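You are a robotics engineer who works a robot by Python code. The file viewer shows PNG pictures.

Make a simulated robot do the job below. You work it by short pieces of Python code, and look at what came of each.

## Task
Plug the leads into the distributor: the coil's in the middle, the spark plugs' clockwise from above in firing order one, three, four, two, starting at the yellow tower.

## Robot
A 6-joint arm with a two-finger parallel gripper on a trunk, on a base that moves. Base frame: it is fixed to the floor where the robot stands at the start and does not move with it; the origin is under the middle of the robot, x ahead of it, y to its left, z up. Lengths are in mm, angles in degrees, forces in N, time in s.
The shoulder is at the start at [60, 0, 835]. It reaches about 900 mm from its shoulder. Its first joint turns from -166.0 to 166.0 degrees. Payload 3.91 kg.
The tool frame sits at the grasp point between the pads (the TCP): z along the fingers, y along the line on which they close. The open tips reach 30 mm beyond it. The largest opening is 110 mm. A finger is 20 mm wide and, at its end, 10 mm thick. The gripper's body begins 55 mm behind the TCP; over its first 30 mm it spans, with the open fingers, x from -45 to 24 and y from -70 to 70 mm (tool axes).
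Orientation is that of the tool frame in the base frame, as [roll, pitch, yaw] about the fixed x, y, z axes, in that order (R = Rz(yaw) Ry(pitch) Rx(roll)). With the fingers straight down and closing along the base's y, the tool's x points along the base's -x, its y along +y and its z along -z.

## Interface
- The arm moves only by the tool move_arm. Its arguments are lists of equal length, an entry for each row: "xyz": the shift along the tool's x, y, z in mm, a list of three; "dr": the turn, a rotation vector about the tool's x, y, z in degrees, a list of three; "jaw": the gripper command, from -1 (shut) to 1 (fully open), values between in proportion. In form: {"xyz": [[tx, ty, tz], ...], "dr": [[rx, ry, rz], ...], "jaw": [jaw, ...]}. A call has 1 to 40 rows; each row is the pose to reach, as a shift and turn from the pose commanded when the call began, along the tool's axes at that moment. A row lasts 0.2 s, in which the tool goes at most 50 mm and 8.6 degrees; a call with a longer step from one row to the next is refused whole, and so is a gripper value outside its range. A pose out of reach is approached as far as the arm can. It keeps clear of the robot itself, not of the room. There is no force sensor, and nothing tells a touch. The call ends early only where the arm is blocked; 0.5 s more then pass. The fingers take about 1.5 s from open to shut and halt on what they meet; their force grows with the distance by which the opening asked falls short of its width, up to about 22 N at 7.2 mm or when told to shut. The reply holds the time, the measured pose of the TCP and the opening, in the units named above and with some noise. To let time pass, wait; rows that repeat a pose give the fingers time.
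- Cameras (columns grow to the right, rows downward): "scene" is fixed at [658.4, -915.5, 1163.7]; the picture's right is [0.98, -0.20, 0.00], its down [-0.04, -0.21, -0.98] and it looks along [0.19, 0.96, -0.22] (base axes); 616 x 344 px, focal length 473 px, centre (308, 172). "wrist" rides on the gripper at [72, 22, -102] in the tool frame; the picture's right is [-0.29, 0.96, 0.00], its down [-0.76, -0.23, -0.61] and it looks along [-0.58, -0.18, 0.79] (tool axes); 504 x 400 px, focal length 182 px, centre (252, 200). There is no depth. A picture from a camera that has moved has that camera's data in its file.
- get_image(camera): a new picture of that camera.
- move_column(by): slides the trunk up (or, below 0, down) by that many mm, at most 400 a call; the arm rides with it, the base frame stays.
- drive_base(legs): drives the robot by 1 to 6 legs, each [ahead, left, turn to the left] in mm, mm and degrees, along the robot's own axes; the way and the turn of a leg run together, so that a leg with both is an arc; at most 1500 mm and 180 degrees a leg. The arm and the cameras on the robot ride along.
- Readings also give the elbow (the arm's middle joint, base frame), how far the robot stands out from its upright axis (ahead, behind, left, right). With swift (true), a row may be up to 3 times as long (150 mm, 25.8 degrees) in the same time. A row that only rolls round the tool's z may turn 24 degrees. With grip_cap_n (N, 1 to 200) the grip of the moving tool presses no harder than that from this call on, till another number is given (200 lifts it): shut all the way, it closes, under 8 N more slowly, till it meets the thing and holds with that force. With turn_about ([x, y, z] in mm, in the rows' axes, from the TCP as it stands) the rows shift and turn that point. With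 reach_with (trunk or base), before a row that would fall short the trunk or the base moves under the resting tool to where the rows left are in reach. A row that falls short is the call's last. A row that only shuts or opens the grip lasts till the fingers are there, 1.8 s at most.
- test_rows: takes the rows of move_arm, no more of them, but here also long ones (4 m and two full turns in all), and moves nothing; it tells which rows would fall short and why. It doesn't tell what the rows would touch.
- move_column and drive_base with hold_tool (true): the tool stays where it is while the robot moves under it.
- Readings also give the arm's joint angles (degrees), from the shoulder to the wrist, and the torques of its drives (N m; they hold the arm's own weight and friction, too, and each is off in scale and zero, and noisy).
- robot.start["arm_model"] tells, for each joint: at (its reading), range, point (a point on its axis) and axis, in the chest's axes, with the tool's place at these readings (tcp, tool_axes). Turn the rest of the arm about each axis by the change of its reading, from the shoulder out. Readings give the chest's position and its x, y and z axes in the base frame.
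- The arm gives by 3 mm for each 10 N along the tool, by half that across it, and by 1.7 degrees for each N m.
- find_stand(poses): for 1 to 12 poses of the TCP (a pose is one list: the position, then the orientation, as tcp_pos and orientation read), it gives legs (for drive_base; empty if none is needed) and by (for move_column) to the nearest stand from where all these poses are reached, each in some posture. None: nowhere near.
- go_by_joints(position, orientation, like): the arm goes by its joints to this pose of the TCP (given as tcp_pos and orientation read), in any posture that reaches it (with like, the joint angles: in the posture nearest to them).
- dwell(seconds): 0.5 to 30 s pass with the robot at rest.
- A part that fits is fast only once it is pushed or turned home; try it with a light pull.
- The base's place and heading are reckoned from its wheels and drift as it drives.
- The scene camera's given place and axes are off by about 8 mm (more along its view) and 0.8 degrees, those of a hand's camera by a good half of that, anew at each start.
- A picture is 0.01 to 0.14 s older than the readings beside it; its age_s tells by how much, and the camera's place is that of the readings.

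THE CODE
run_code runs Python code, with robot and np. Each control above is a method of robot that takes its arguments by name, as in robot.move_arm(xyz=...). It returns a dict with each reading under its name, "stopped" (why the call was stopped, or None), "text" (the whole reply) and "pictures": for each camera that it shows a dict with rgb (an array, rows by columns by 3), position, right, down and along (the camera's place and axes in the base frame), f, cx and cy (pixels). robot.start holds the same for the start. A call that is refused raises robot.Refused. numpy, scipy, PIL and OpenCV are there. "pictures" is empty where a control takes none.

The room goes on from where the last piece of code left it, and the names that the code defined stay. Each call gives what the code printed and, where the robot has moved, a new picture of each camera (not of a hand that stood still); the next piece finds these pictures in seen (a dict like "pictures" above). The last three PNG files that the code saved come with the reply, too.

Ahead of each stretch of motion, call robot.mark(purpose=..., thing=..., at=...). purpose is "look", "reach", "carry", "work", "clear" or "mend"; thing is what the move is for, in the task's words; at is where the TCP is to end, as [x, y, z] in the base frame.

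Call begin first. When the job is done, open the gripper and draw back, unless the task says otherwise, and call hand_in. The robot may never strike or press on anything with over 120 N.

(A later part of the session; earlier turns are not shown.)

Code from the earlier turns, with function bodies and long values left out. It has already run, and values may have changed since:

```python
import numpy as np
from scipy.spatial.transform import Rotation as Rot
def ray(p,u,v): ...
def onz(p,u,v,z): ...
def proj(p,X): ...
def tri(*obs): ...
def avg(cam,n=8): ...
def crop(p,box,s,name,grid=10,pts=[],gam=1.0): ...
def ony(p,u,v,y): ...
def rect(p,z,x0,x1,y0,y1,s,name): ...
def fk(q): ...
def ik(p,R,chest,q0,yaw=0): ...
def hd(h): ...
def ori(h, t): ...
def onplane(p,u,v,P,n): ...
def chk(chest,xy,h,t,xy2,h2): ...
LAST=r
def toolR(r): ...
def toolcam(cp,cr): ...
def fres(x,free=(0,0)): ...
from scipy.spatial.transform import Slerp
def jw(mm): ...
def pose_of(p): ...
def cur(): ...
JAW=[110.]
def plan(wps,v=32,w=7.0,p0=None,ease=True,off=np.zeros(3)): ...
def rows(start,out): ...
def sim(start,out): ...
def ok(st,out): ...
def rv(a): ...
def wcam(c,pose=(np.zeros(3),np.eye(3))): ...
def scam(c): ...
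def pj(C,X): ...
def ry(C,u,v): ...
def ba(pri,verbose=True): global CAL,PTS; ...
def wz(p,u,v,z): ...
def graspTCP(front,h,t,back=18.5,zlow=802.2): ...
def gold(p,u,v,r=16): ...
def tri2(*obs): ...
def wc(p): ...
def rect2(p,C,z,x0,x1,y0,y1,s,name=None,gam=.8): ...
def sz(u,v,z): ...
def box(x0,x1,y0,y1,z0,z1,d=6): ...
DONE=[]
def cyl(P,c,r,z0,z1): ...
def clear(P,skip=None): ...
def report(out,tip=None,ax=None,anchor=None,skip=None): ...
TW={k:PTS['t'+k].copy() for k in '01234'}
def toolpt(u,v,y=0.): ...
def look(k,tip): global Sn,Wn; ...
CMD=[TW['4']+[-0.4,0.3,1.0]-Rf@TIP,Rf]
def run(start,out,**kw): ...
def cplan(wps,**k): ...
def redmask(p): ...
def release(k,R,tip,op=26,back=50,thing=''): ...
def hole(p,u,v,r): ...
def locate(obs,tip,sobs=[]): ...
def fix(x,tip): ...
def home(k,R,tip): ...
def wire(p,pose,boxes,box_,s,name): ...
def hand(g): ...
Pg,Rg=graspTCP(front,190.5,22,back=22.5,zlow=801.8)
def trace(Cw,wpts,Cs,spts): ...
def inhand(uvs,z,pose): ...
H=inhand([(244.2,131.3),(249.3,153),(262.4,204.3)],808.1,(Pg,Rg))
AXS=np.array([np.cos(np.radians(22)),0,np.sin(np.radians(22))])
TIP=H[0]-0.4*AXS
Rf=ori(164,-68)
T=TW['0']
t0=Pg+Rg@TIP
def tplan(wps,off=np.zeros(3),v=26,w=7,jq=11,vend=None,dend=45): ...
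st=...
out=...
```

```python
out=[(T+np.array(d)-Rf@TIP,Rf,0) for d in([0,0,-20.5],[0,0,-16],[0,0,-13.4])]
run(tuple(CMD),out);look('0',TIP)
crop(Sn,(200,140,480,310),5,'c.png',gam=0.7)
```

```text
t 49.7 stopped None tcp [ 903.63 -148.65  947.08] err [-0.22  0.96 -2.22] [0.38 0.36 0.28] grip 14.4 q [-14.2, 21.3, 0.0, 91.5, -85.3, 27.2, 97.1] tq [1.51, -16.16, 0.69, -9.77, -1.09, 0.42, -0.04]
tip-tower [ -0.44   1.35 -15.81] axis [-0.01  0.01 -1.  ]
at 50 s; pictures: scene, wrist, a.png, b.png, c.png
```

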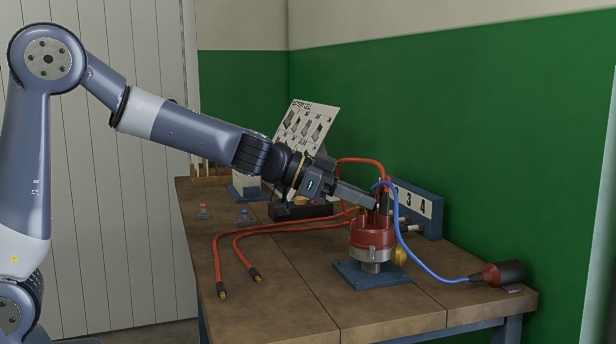

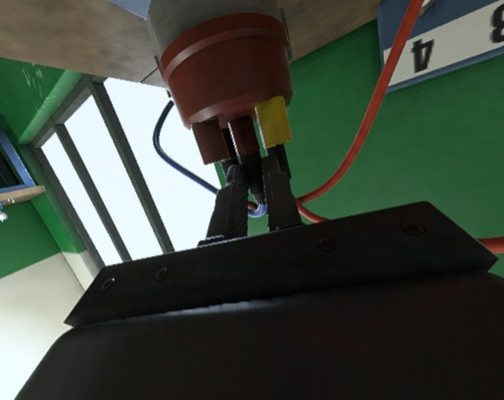

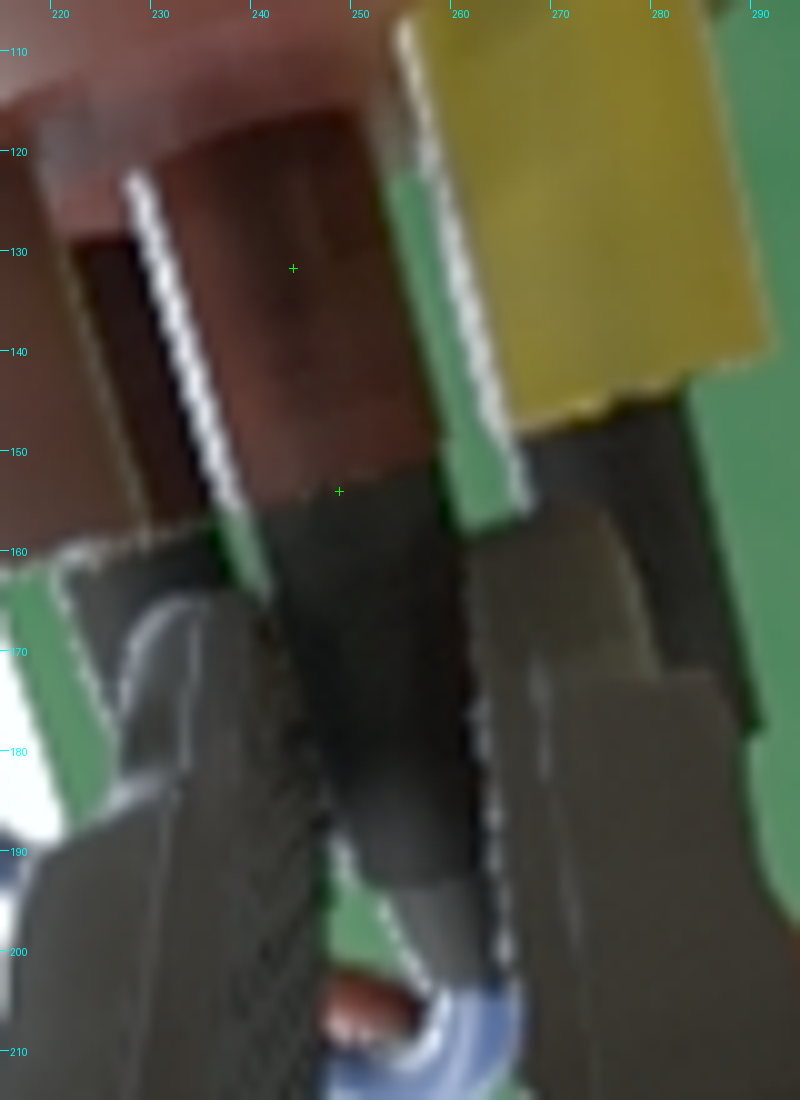

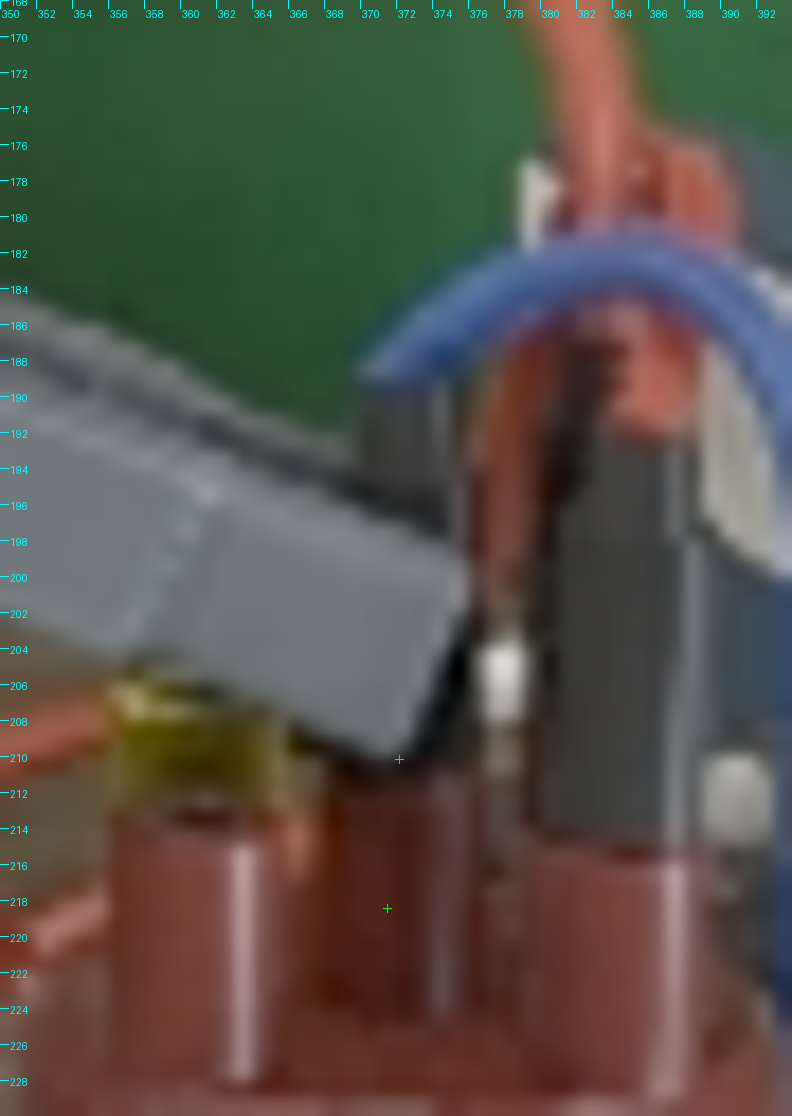

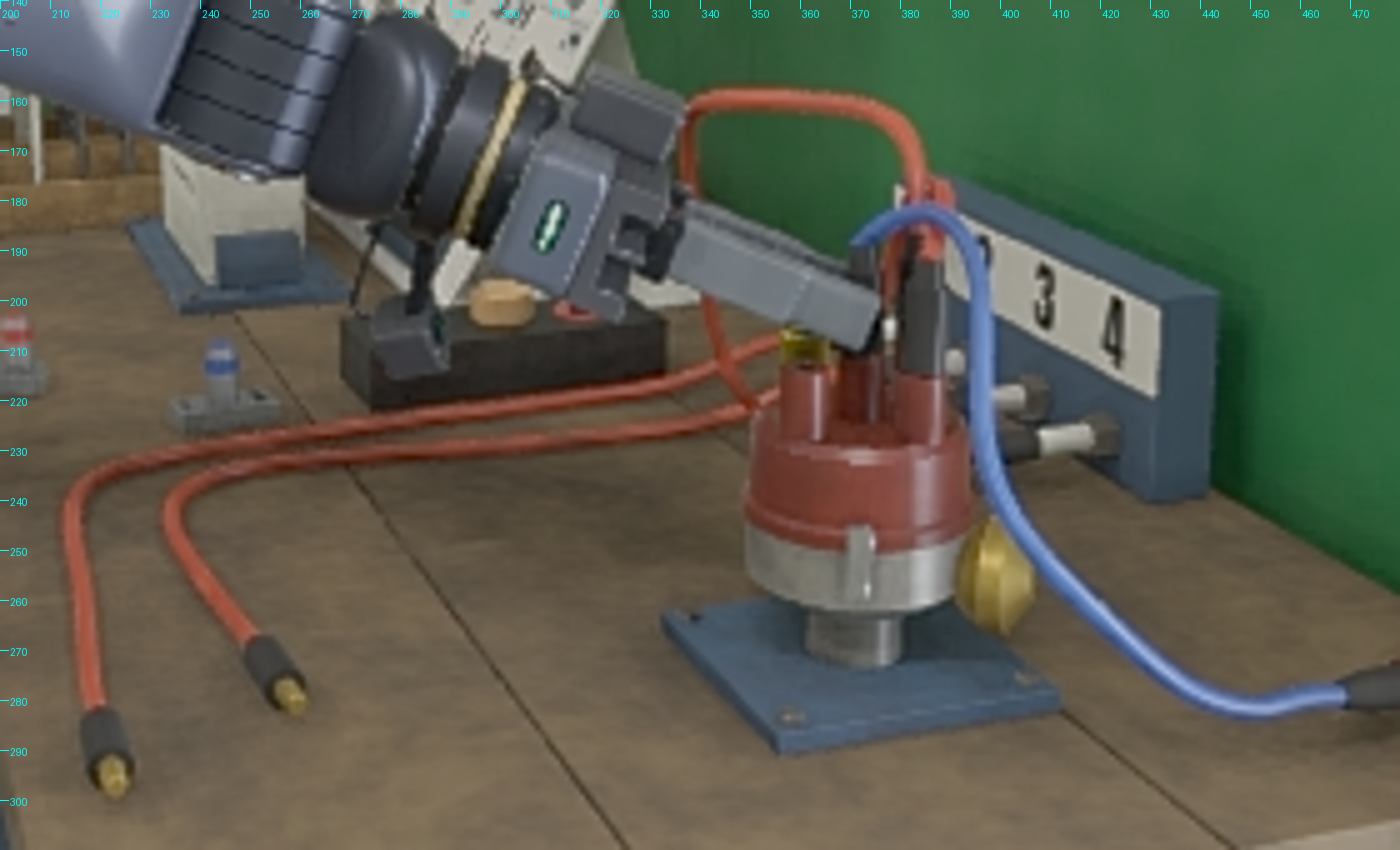

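```python
DONE.append('0')
CMD[0]=CMD[0]+[0,0.5,-0.3]
release('0',Rf,TIP,op=25,back=55,thing='coil lead')
W11=avg('wrist',4);S11=avg('scene',6)
crop(W11,(170,40,350,230),6,'c.png',gam=0.65)
front=PTS['pin1']-7.3*hd(274.8);Pg,Rg=graspTCP(front,274.8,45,zlow=801.8)
st,out=tplan([((795,-150,985),ori(182,-44),30),((705,-165,925),ori(240,4),34),(Pg+[0,0,35],ori(273,41),34),(Pg,Rg,34)],v=30,w=7.5,jq=13)
report(out);print(ok(st,out))
```

```text
t 52.3 stopped None tcp [ 855.54 -136.65  967.28] err [ 0.7  -1.09 -0.02] [0.27 0.1  0.31] grip 25.5 q [-18.0, 13.8, 0.0, 97.7, -82.8, 30.9, 95.6] tq [0.53, -10.98, 0.58, -7.27, -0.61, 0.18, -0.03]
[-17  12  98 -74  29  85] fing 40 body 113 
[-16  10  97 -62  27  72] fing 48 body 122 
[-14   8  97 -51  27  60] fing 55 body 130 
[-13   7  96 -40  28  47] fing 62 body 137 
[-11   6  96 -28  30  34] fing 70 body 144 
[-10   5  94 -17  33  21] fing 77 body 151 
[-7  4 93 -6 39  9] fing 84 body 158 
[-6  4 91 -1 45 -2] fing 92 body 163 
[ -4   4  90   2  51 -10] fing 98 body 165 
[ -4   4  88   4  56 -18] fing 105 body 165 
[ -3   5  87   5  62 -24] fing 111 body 165 
[ -3   6  86   4  67 -30] fing 117 body 164 
[ -3   8  85   4  71 -35] fing 122 body 158 
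[ -3   9  84   3  75 -40] fing 116 body 151 
[ -4  10  84   1  79 -44] fing 109 body 145 
[ -5  12  83  -1  82 -49] fing 102 body 140 
[ -6  13  83  -3  86 -53] fing 95 body 137 
[ -9  13  84  -8  86 -54] fing 87 body 140 
[-12  13  87 -13  87 -55] fing 79 body 146 
[-16  13  89 -18  87 -55] fing 72 body 141 
[-19  13  92 -23  87 -56] fing 64 body 129 
[-22  13  95 -28  87 -56] fing 55 body 113 
[-25  14  97 -33  86 -55] fing 46 body 96 
[-28  16 100 -37  85 -55] fing 33 body 76 
[-29  18 102 -39  84 -52] fing 19 body 59 
[-29  19 103 -40  82 -51] fing 8 body 47 
[-30  20 103 -40  82 -50] fing 1 body 39 
test: every row is in reach
True
at 52 s; pictures: scene, wrist, c.png
```

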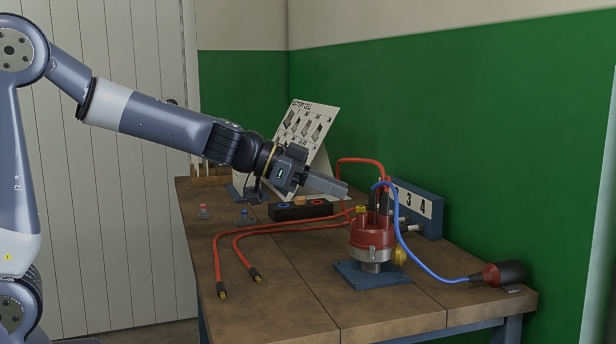

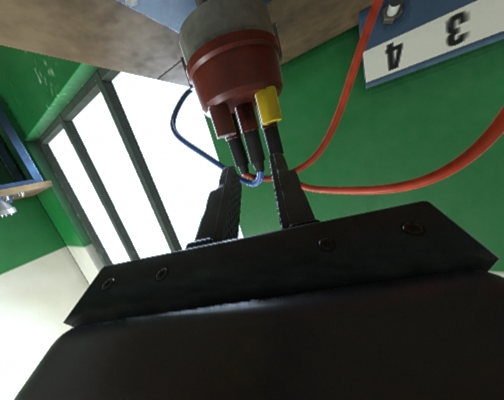

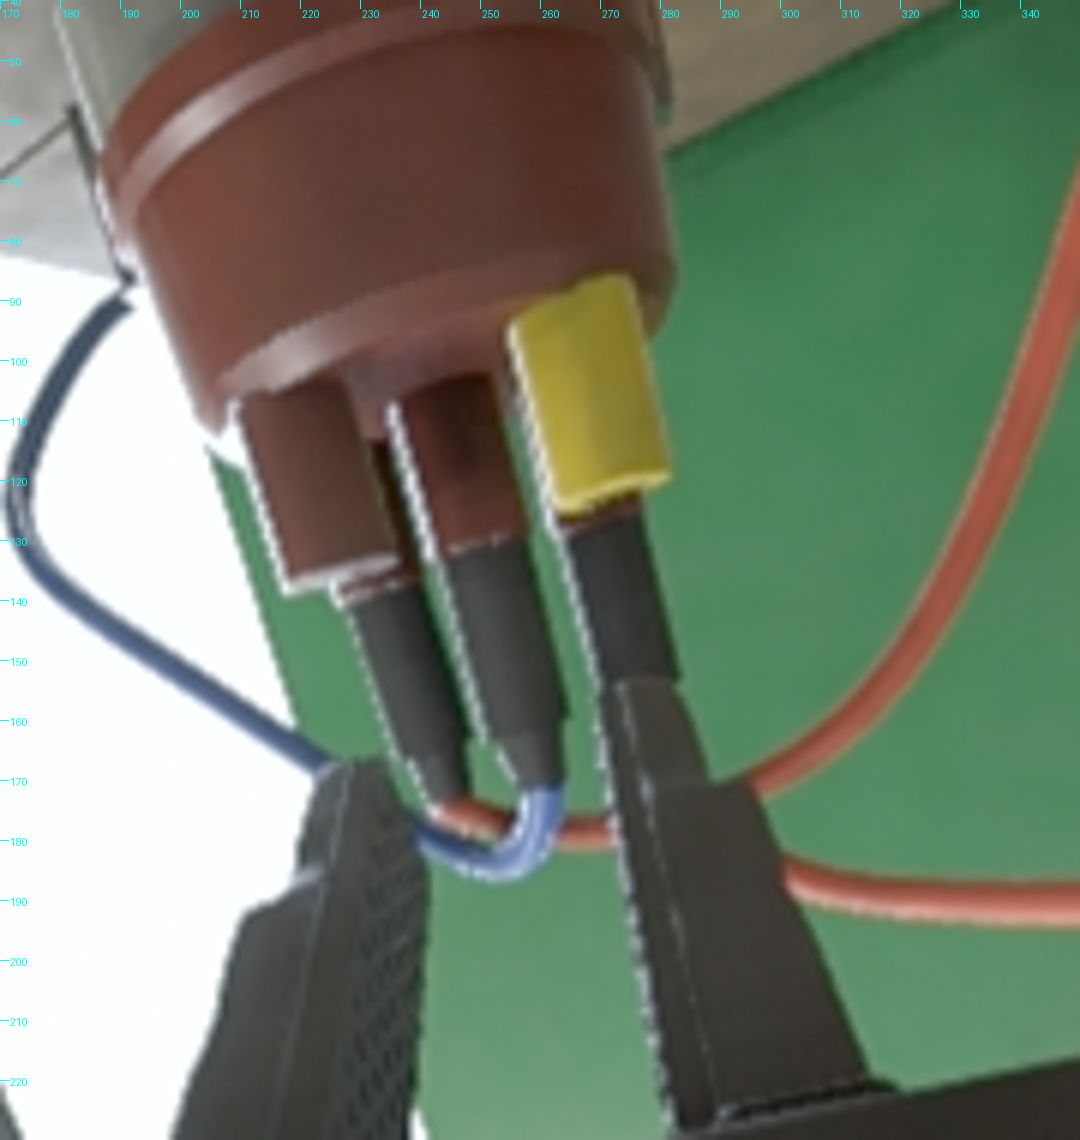

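```python
robot.mark(purpose='reach',thing='spark plug lead 1',at=Pg.round().tolist())
run(st,out)
W12=avg('wrist',5)
AXS=np.array([.7071,0,.7071]);TIP=np.array([18.7,0.4,49.3])
crop(W12,(200,120,310,240),9,'a.png',gam=0.8,pts=[(248.2,139.2),(263,207.7)])
print(LAST['tcp_pos']-Pg)
```

```text
t 58.1 stopped None tcp [ 656.69 -159.98  831.71] err [0.9  0.02 1.62] [ 0.02 -0.12 -0.07] grip 33.7 q [-29.8, 20.2, 0.0, 103.4, -40.4, 81.6, -49.8] tq [0.65, -11.12, 0.59, -5.15, -0.61, 0.57, -0.03]
[ 0.81 -1.3  -0.78]
at 58 s; pictures: scene, wrist, a.png
```

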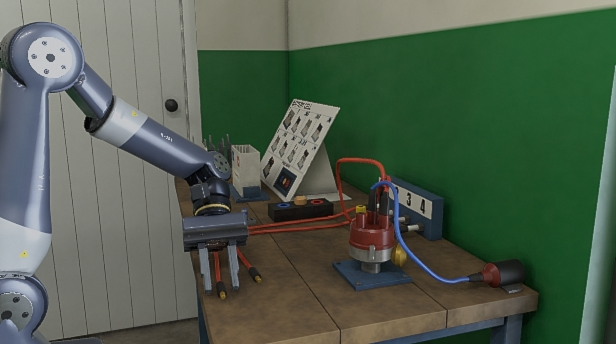

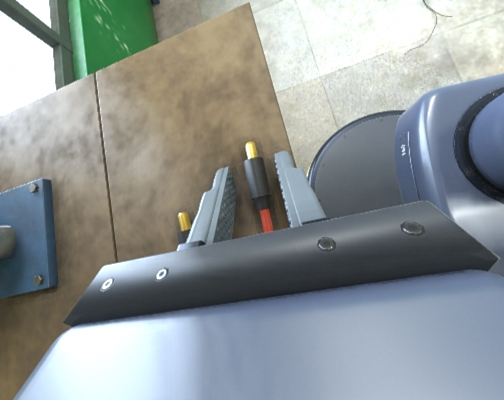

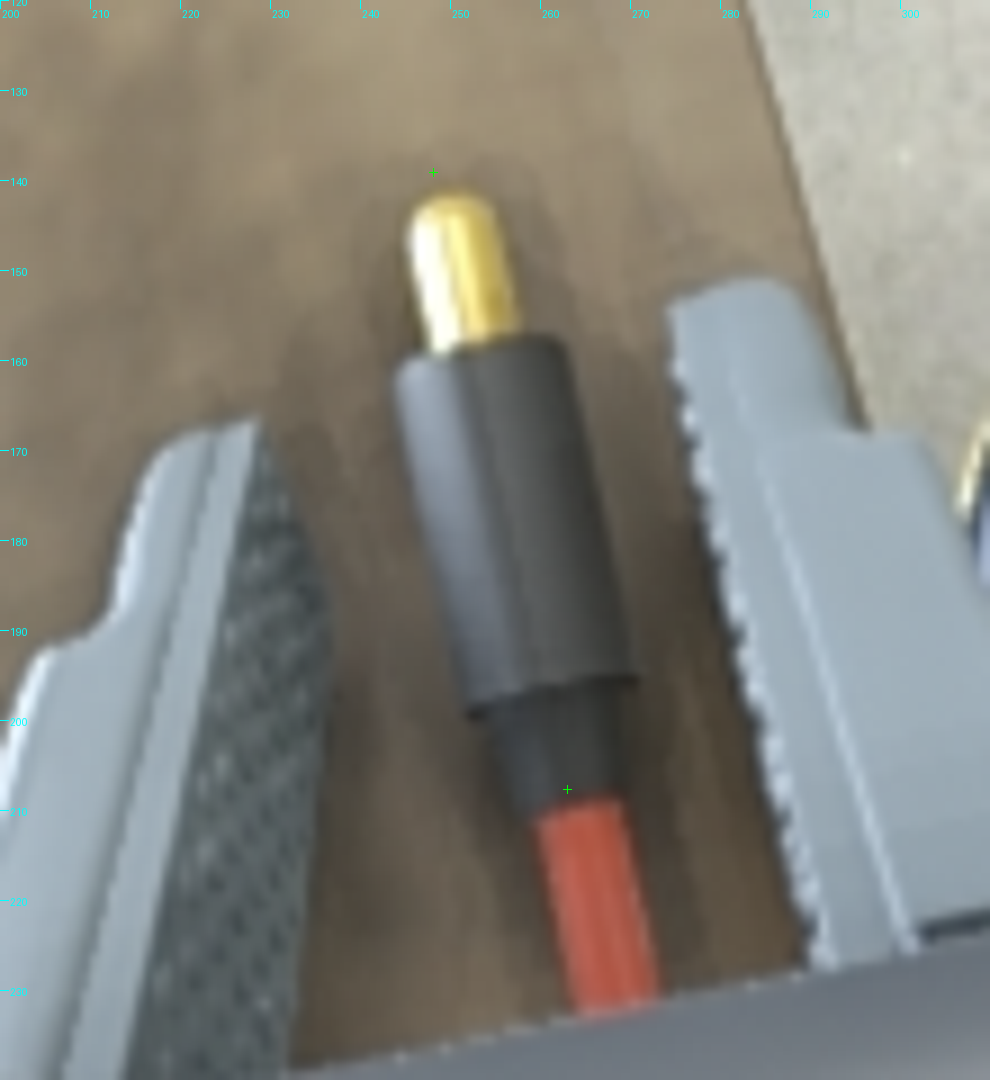

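```python
CMD[0]=CMD[0]+[0.8,-1.2,0.3]
run(tuple(CMD),[(Pg,Rg,30),(Pg,Rg,0)])
W13=avg('wrist',5)
crop(W13,(200,120,310,240),9,'a.png',gam=0.8,pts=[(248.2,139.2),(263,207.7)])
T=TW['1'];JAW[0]=0
for h in(165,172,180):
    Rf=ori(h,-45);F,B=hand(26);print(h,[round(clear(F@Rf.T+T+[0,0,dz]-Rf@TIP,'1'),1) for dz in(6,-16)])
```

```text
t 58.8 stopped None tcp [ 654.56 -160.58  831.37] err [-1.23 -0.58  1.28] [ 0.08 -0.08 -0.14] grip 14.4 q [-30.1, 20.2, 0.0, 103.5, -40.3, 81.7, -49.6] tq [0.45, -10.88, 0.21, -4.97, -0.52, 0.61, -0.08]
165 [np.float64(6.8), np.float64(4.0)]
172 [np.float64(3.9), np.float64(1.1)]
180 [np.float64(0.9), np.float64(-1.9)]
at 59 s; pictures: scene, wrist, a.png
```

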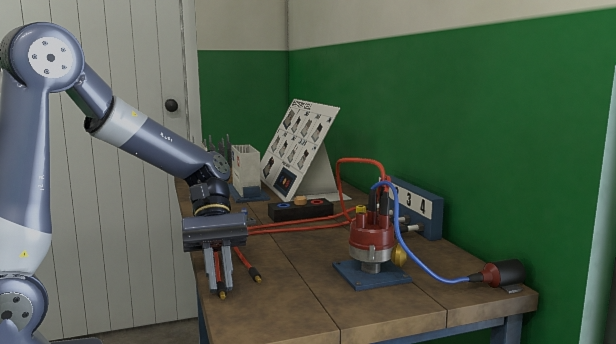

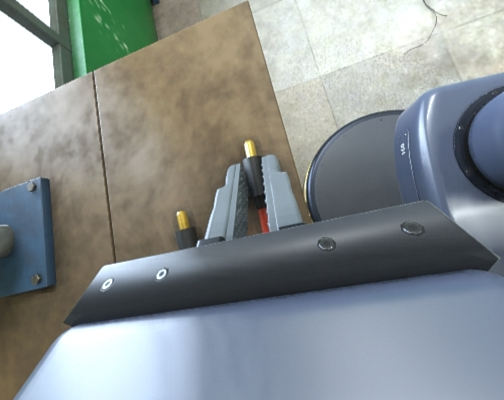

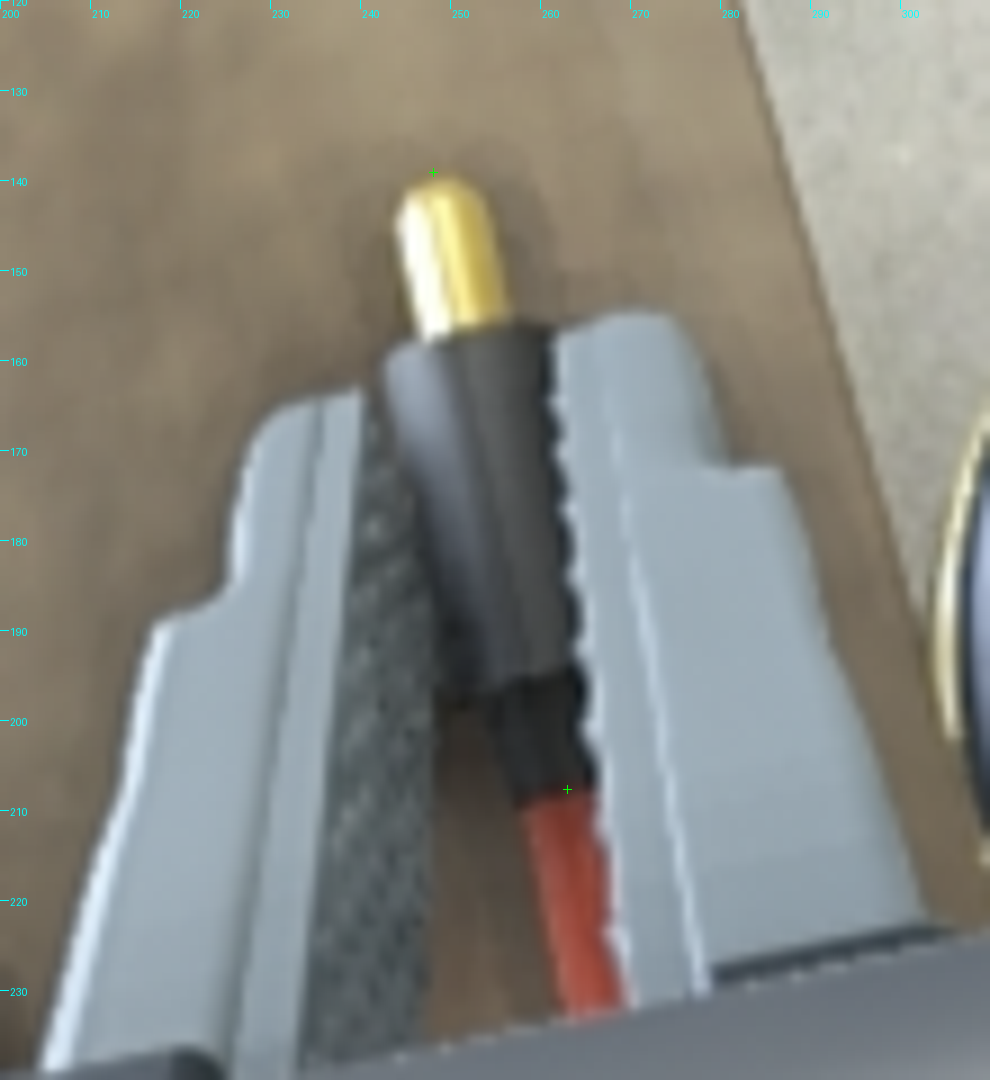

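```python
TIP=np.array([18.3,0.45,49.0]);Rf=ori(164,-45)
st,out=tplan([((662,-200,860),ori(268,37),0),((700,-178,930),ori(232,6),0),((785,-135,958),ori(190,-26),0),((868,-118,944),ori(166,-43),0),(T+[-12,3.3,10],Rf,0),(T+[0,0,6],Rf,0)],off=TIP,v=28,w=7.2)
report(out,TIP,AXS,np.array([1017.,187,824]))
robot.mark(purpose='carry',thing='spark plug lead 1',at=out[-1][0].round().tolist())
if ok(st,out):
    run(st,out);look('1',TIP)
    crop(Wn,(150,20,430,240),5,'c.png',gam=0.7)
```

```text
[-29  19 102 -39  83 -51] fing 12 body 51 tip [ 659. -206.  818.] plug 10 span 494
[-28  18  99 -37  85 -53] fing 29 body 71 tip [ 660. -204.  834.] plug 26 span 491
[-26  16  95 -33  89 -56] fing 52 body 100 tip [ 661. -201.  855.] plug 48 span 487
[-24  15  91 -29  91 -56] fing 71 body 125 tip [ 664. -198.  871.] plug 66 span 482
[-21  14  87 -25  93 -55] fing 87 body 146 tip [ 668. -194.  885.] plug 80 span 478
[-18  14  83 -21  95 -54] fing 101 body 159 tip [ 673. -192.  897.] plug 92 span 474
[-15  14  80 -17  96 -52] fing 114 body 156 tip [ 679. -189.  907.] plug 103 span 470
[-13  14  77 -13  97 -50] fing 126 body 155 tip [ 685. -185.  916.] plug 112 span 467
[-10  15  74  -9  97 -48] fing 136 body 155 tip [ 693. -182.  924.] plug 119 span 464
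[ -7  15  72  -4  97 -45] fing 145 body 156 tip [ 700. -178.  930.] plug 126 span 462
[ -6  14  72  -2  95 -40] fing 153 body 160 tip [ 708. -173.  936.] plug 131 span 458
[ -6  13  72  -1  92 -35] fing 150 body 163 tip [ 717. -168.  941.] plug 136 span 455
[ -5  12  72   1  88 -30] fing 143 body 167 tip [ 727. -162.  946.] plug 141 span 451
[ -5  11  73   2  85 -25] fing 137 body 170 tip [ 739. -155.  950.] plug 144 span 446
[ -5  10  74   2  80 -19] fing 130 body 170 tip [ 751. -149.  954.] plug 136 span 441
[ -6  10  75   2  76 -13] fing 123 body 169 tip [ 764. -143.  956.] plug 128 span 436
[-6  9 76  2 71 -7] fing 115 body 167 tip [ 778. -137.  958.] plug 117 span 430
[-8  9 77 -1 66  1] fing 107 body 164 tip [ 793. -133.  958.] plug 106 span 423
[-10  10  78  -6  61  10] fing 96 body 156 tip [ 811. -127.  956.] plug 93 span 413
[-13  11  79 -13  56  21] fing 83 body 144 tip [ 831. -122.  952.] plug 76 span 401
[-15  13  79 -20  53  32] fing 68 body 132 tip [ 851. -119.  948.] plug 57 span 390
[-17  16  78 -27  51  41] fing 53 body 119 tip [ 870. -118.  943.] plug 39 span 382
[-16  18  77 -28  49  43] fing 36 body 102 tip [ 887. -122.  938.] plug 21 span 376
[-15  20  76 -29  48  44] fing 23 body 89 tip [ 900. -126.  933.] plug 8 span 373
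[-15  21  74 -29  48  44] fing 13 body 79 tip [ 910. -128.  930.] plug 3 span 371
[-14  22  74 -29  47  43] fing 7 body 73 tip [ 916. -130.  928.] plug 1 span 370
test: every row is in reach
t 64.4 stopped None tcp [ 894.89 -123.77  975.07] err [ 0.12  0.77 -0.51] [0.02 0.17 0.26] grip 14.3 q [-14.8, 21.8, 0.0, 73.9, -28.9, 47.4, 42.9] tq [-0.01, -14.38, 0.22, -7.88, -0.46, -0.58, 0.03]
tip-tower [0.2  0.72 5.79] axis [-0.  0. -1.]
at 65 s; pictures: scene, wrist, a.png, b.png, c.png
```

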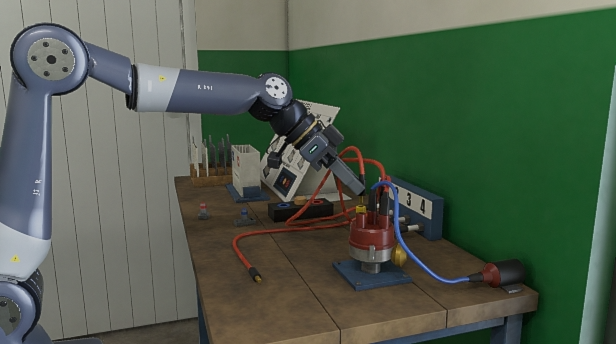

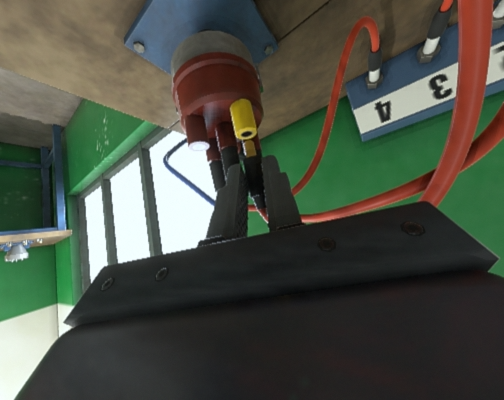

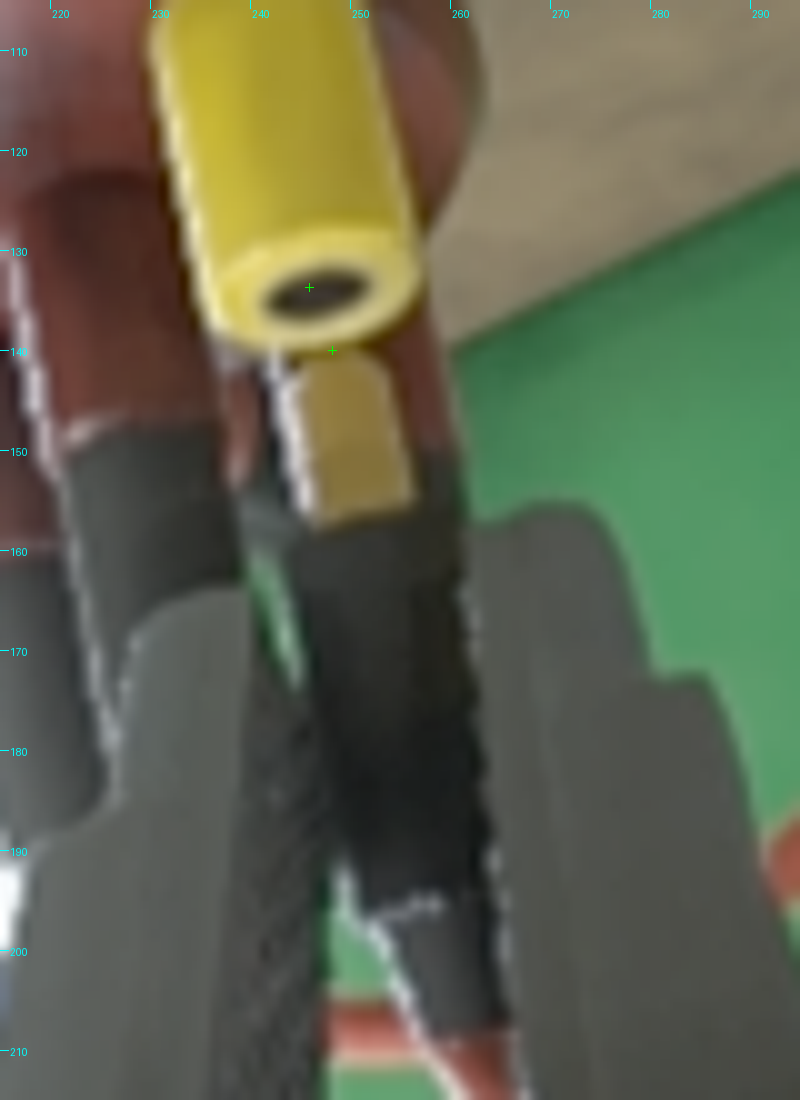

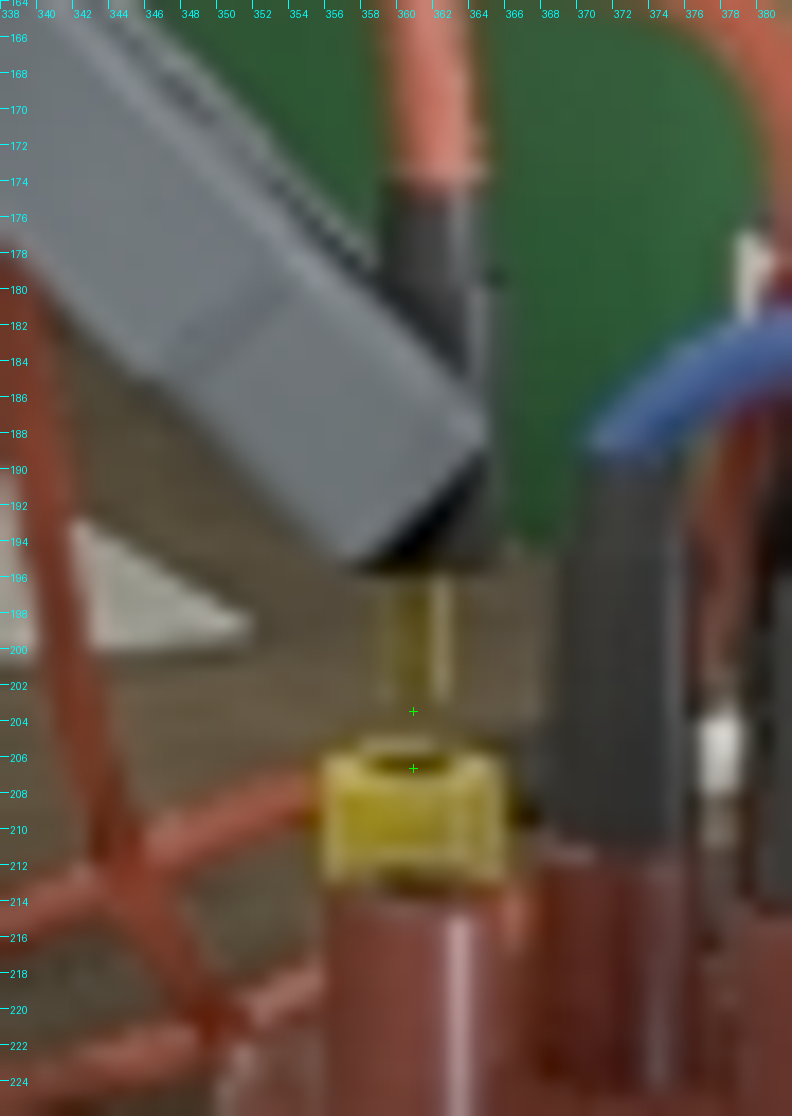

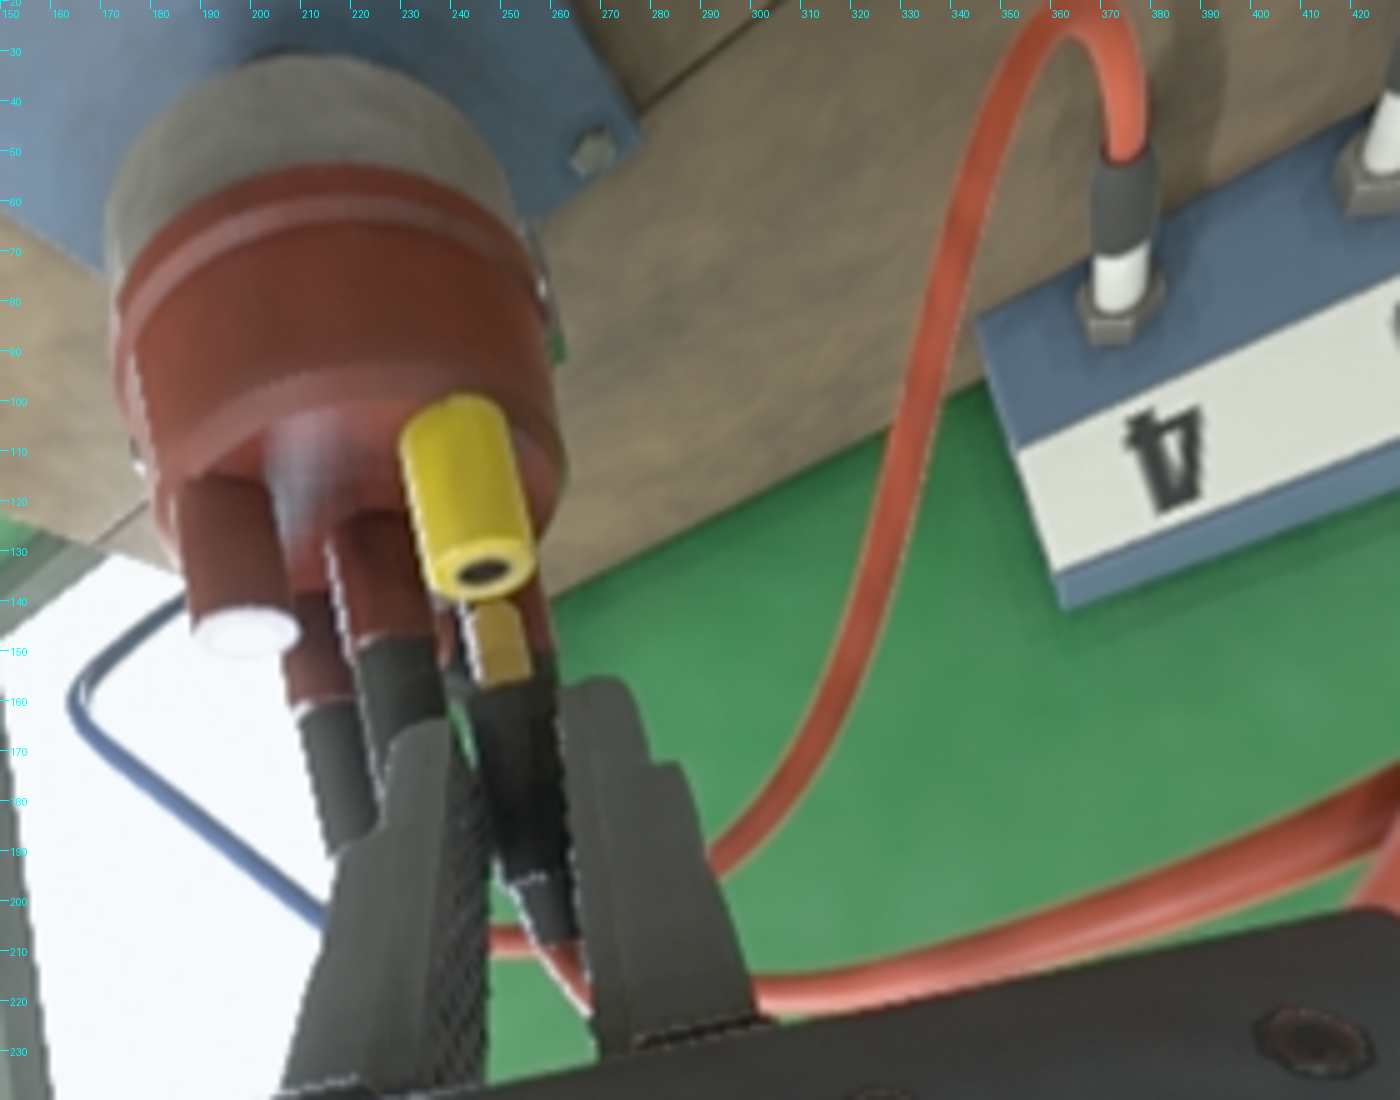

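```python
CMD[0]=CMD[0]+[0.1,0.4,-0.5]
robot.mark(purpose='work',thing='spark plug lead 1',at=(T+[0,0,-16]-Rf@TIP).round().tolist())
def press(T,R,tip):
    out=[(T+np.array([0,0,d])-R@tip,R,0) for d in(3,0,-3.5,-7.5,-12,-16,-19.5,-22.5,-24.5,-25,-21,-16.5,-14)]
    return run(tuple(CMD),out)
press(T,Rf,TIP);look('1',TIP)
crop(Sn,(200,130,440,300),6,'c.png',gam=0.7)
```

```text
t 67.9 stopped None tcp [ 893.85 -123.32  953.41] err [-0.92  1.22 -2.17] [0.23 0.25 0.24] grip 14.3 q [-14.7, 22.4, 0.0, 76.7, -30.3, 44.3, 45.1] tq [2.53, -16.28, 0.49, -9.24, -0.9, -0.28, 0.02]
tip-tower [ -1.11   1.5  -16.28] axis [-0.  0. -1.]
at 68 s; pictures: scene, wrist, a.png, b.png, c.png
```

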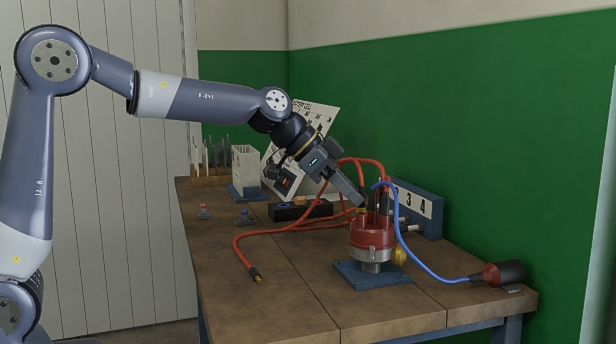

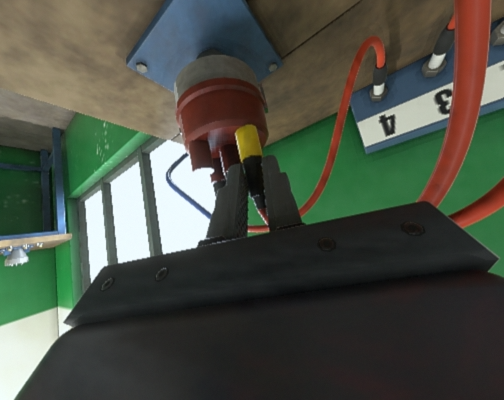

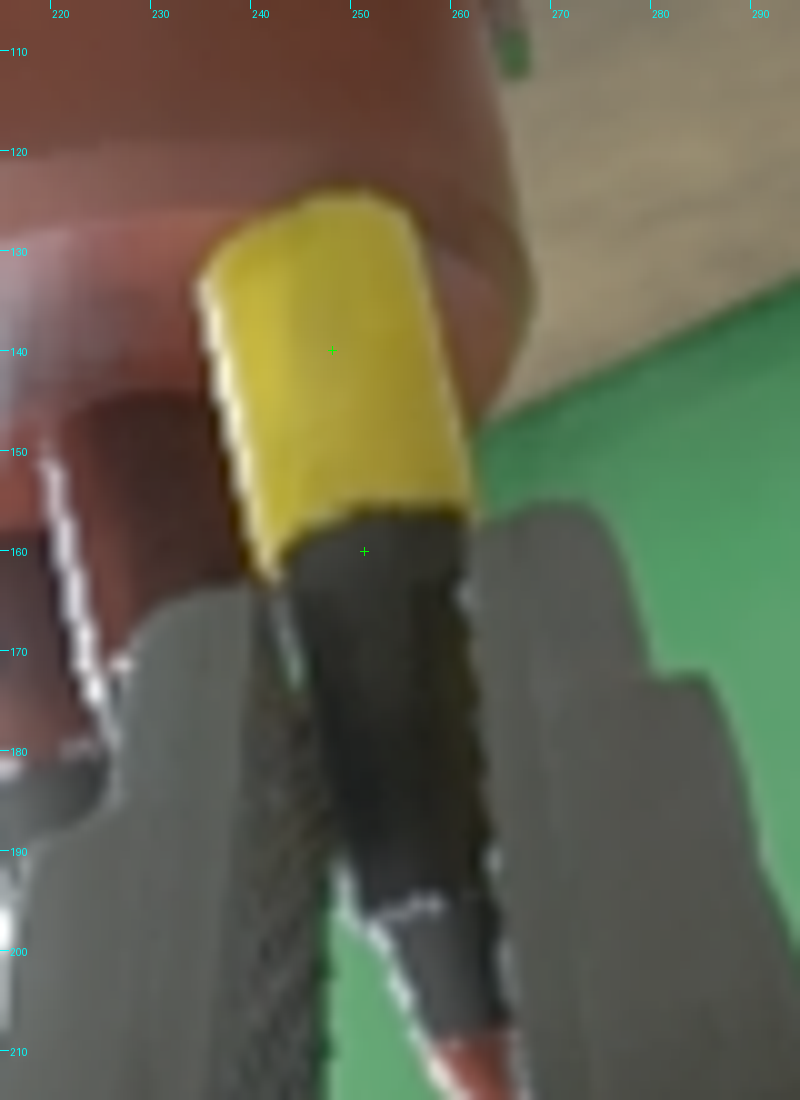

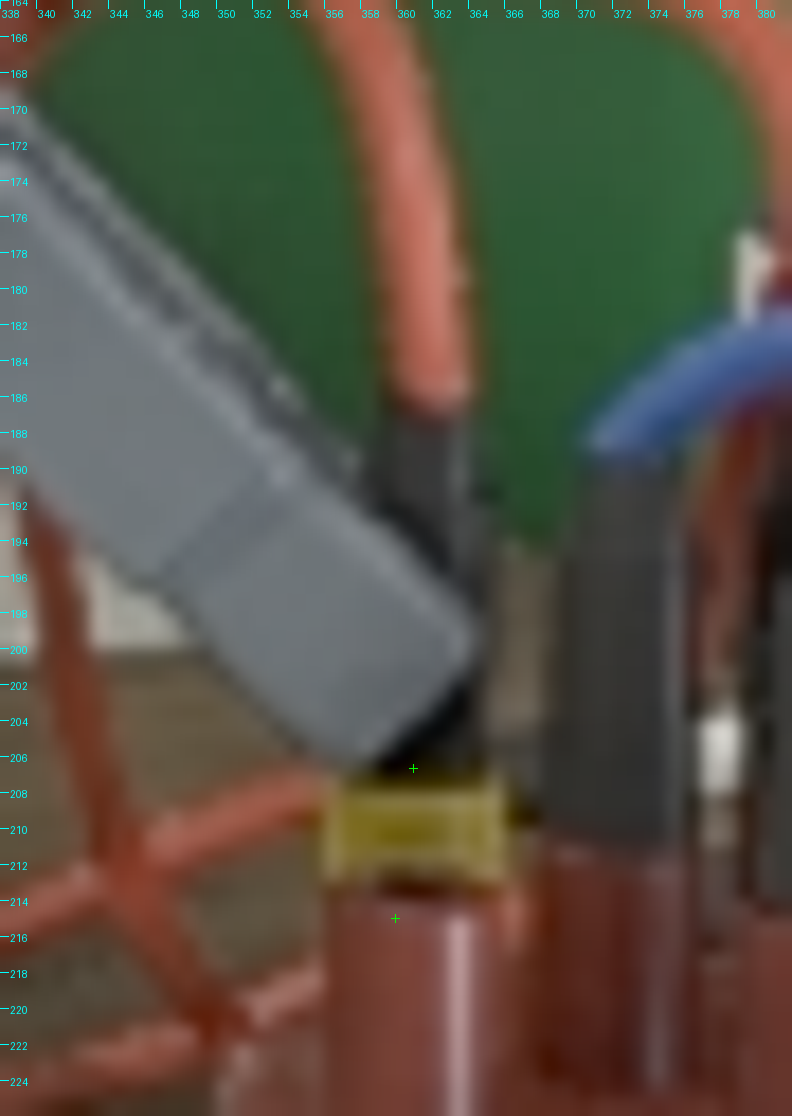

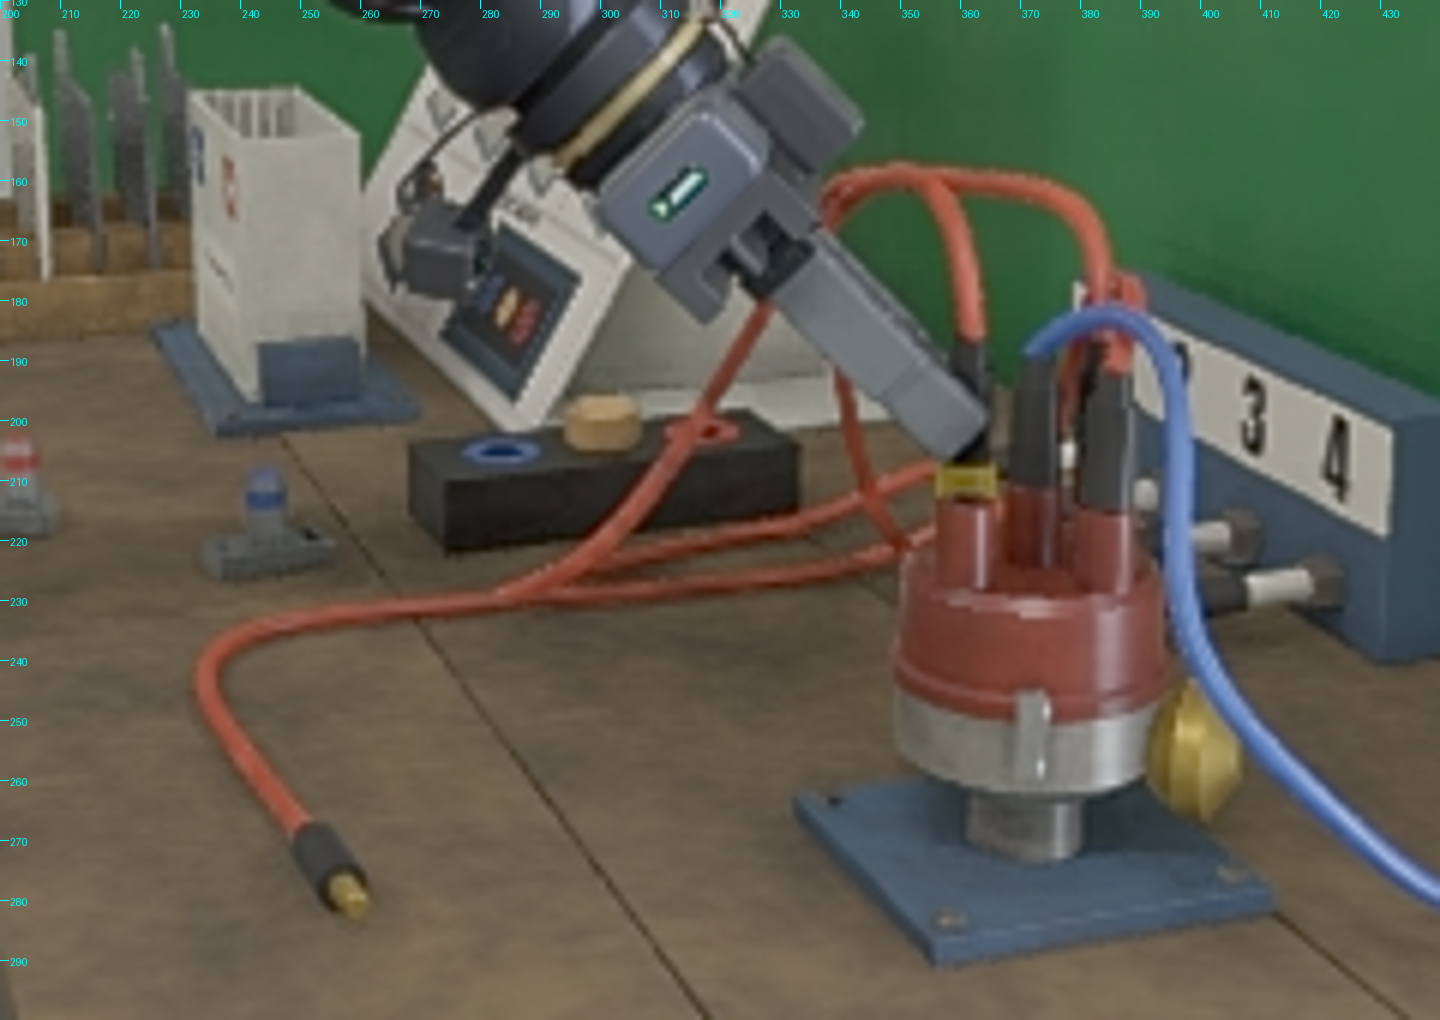

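```python
DONE.append('1')
CMD[0]=CMD[0]+[-0.3,0.6,0]
release('1',Rf,TIP,op=25,back=55,thing='spark plug lead 1')
W14=avg('wrist',4);S14=avg('scene',6)
crop(S14,(200,130,440,300),6,'c.png',gam=0.7)
front=PTS['pin2']-7.3*hd(280.4);Pg,Rg=graspTCP(front,280.2,45,zlow=801.8)
st,out=tplan([((800,-125,985),ori(190,-30),30),((740,-125,920),ori(245,10),34),(Pg+[0,0,35],ori(278,41),34),(Pg,Rg,34)],v=30,w=7.5,jq=13)
report(out)
robot.mark(purpose='reach',thing='spark plug lead 2',at=Pg.round().tolist())
if ok(st,out):
    run(st,out);W15=avg('wrist',5)
    crop(W15,(200,120,310,240),9,'a.png',gam=0.8,pts=[(248.2,139.2),(263,207.7)]);print(LAST['tcp_pos']-Pg)
```

```text
t 69.6 stopped None tcp [ 857.52 -113.38  993.46] err [0.13 0.44 0.99] [ 0.08 -0.21  0.23] grip 25.6 q [-17.5, 16.2, 0.0, 78.2, -30.3, 49.6, 45.3] tq [0.63, -11.41, 0.49, -7.98, -0.38, -0.45, -0.08]
[-16  15  79 -26  50  38] fing 38 body 105 
[-14  13  80 -17  51  27] fing 52 body 114 
[-11  11  81  -9  53  14] fing 64 body 123 
[-9 11 81 -2 57  3] fing 75 body 130 
[-8 11 80  2 61 -5] fing 83 body 130 
[ -8  12  79   2  66 -12] fing 88 body 128 
[ -8  13  77   2  70 -17] fing 93 body 126 
[ -8  14  77   2  74 -23] fing 96 body 124 
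[ -9  15  76   1  78 -28] fing 98 body 118 
[ -9  16  75  -1  81 -33] fing 101 body 112 
[-10  18  75  -2  84 -38] fing 105 body 106 
[-11  19  74  -4  87 -43] fing 102 body 103 
[-13  21  74  -6  89 -48] fing 94 body 101 
[-14  22  74  -9  91 -52] fing 86 body 102 
[-17  22  76 -14  90 -54] fing 78 body 110 
[-20  22  78 -19  90 -55] fing 70 body 118 
[-23  22  80 -24  90 -56] fing 63 body 124 
[-26  23  83 -29  89 -57] fing 55 body 112 
[-28  24  85 -33  88 -58] fing 45 body 95 
[-31  25  88 -38  86 -58] fing 33 body 76 
[-31  27  90 -40  85 -57] fing 19 body 59 
[-32  28  91 -41  84 -55] fing 8 body 47 
[-32  29  91 -41  83 -54] fing 1 body 39 
test: every row is in reach
t 74.7 stopped None tcp [ 713.88 -112.2   831.94] err [-1.3   0.24  1.85] [-0.01 -0.16  0.07] grip 33.5 q [-32.3, 28.3, 0.0, 91.6, -41.5, 82.8, -54.2] tq [0.38, -13.79, 0.41, -5.49, -0.78, 0.49, 0.0]
[-0.58 -1.46  1.22]
at 75 s; pictures: scene, wrist, c.png, a.png
```

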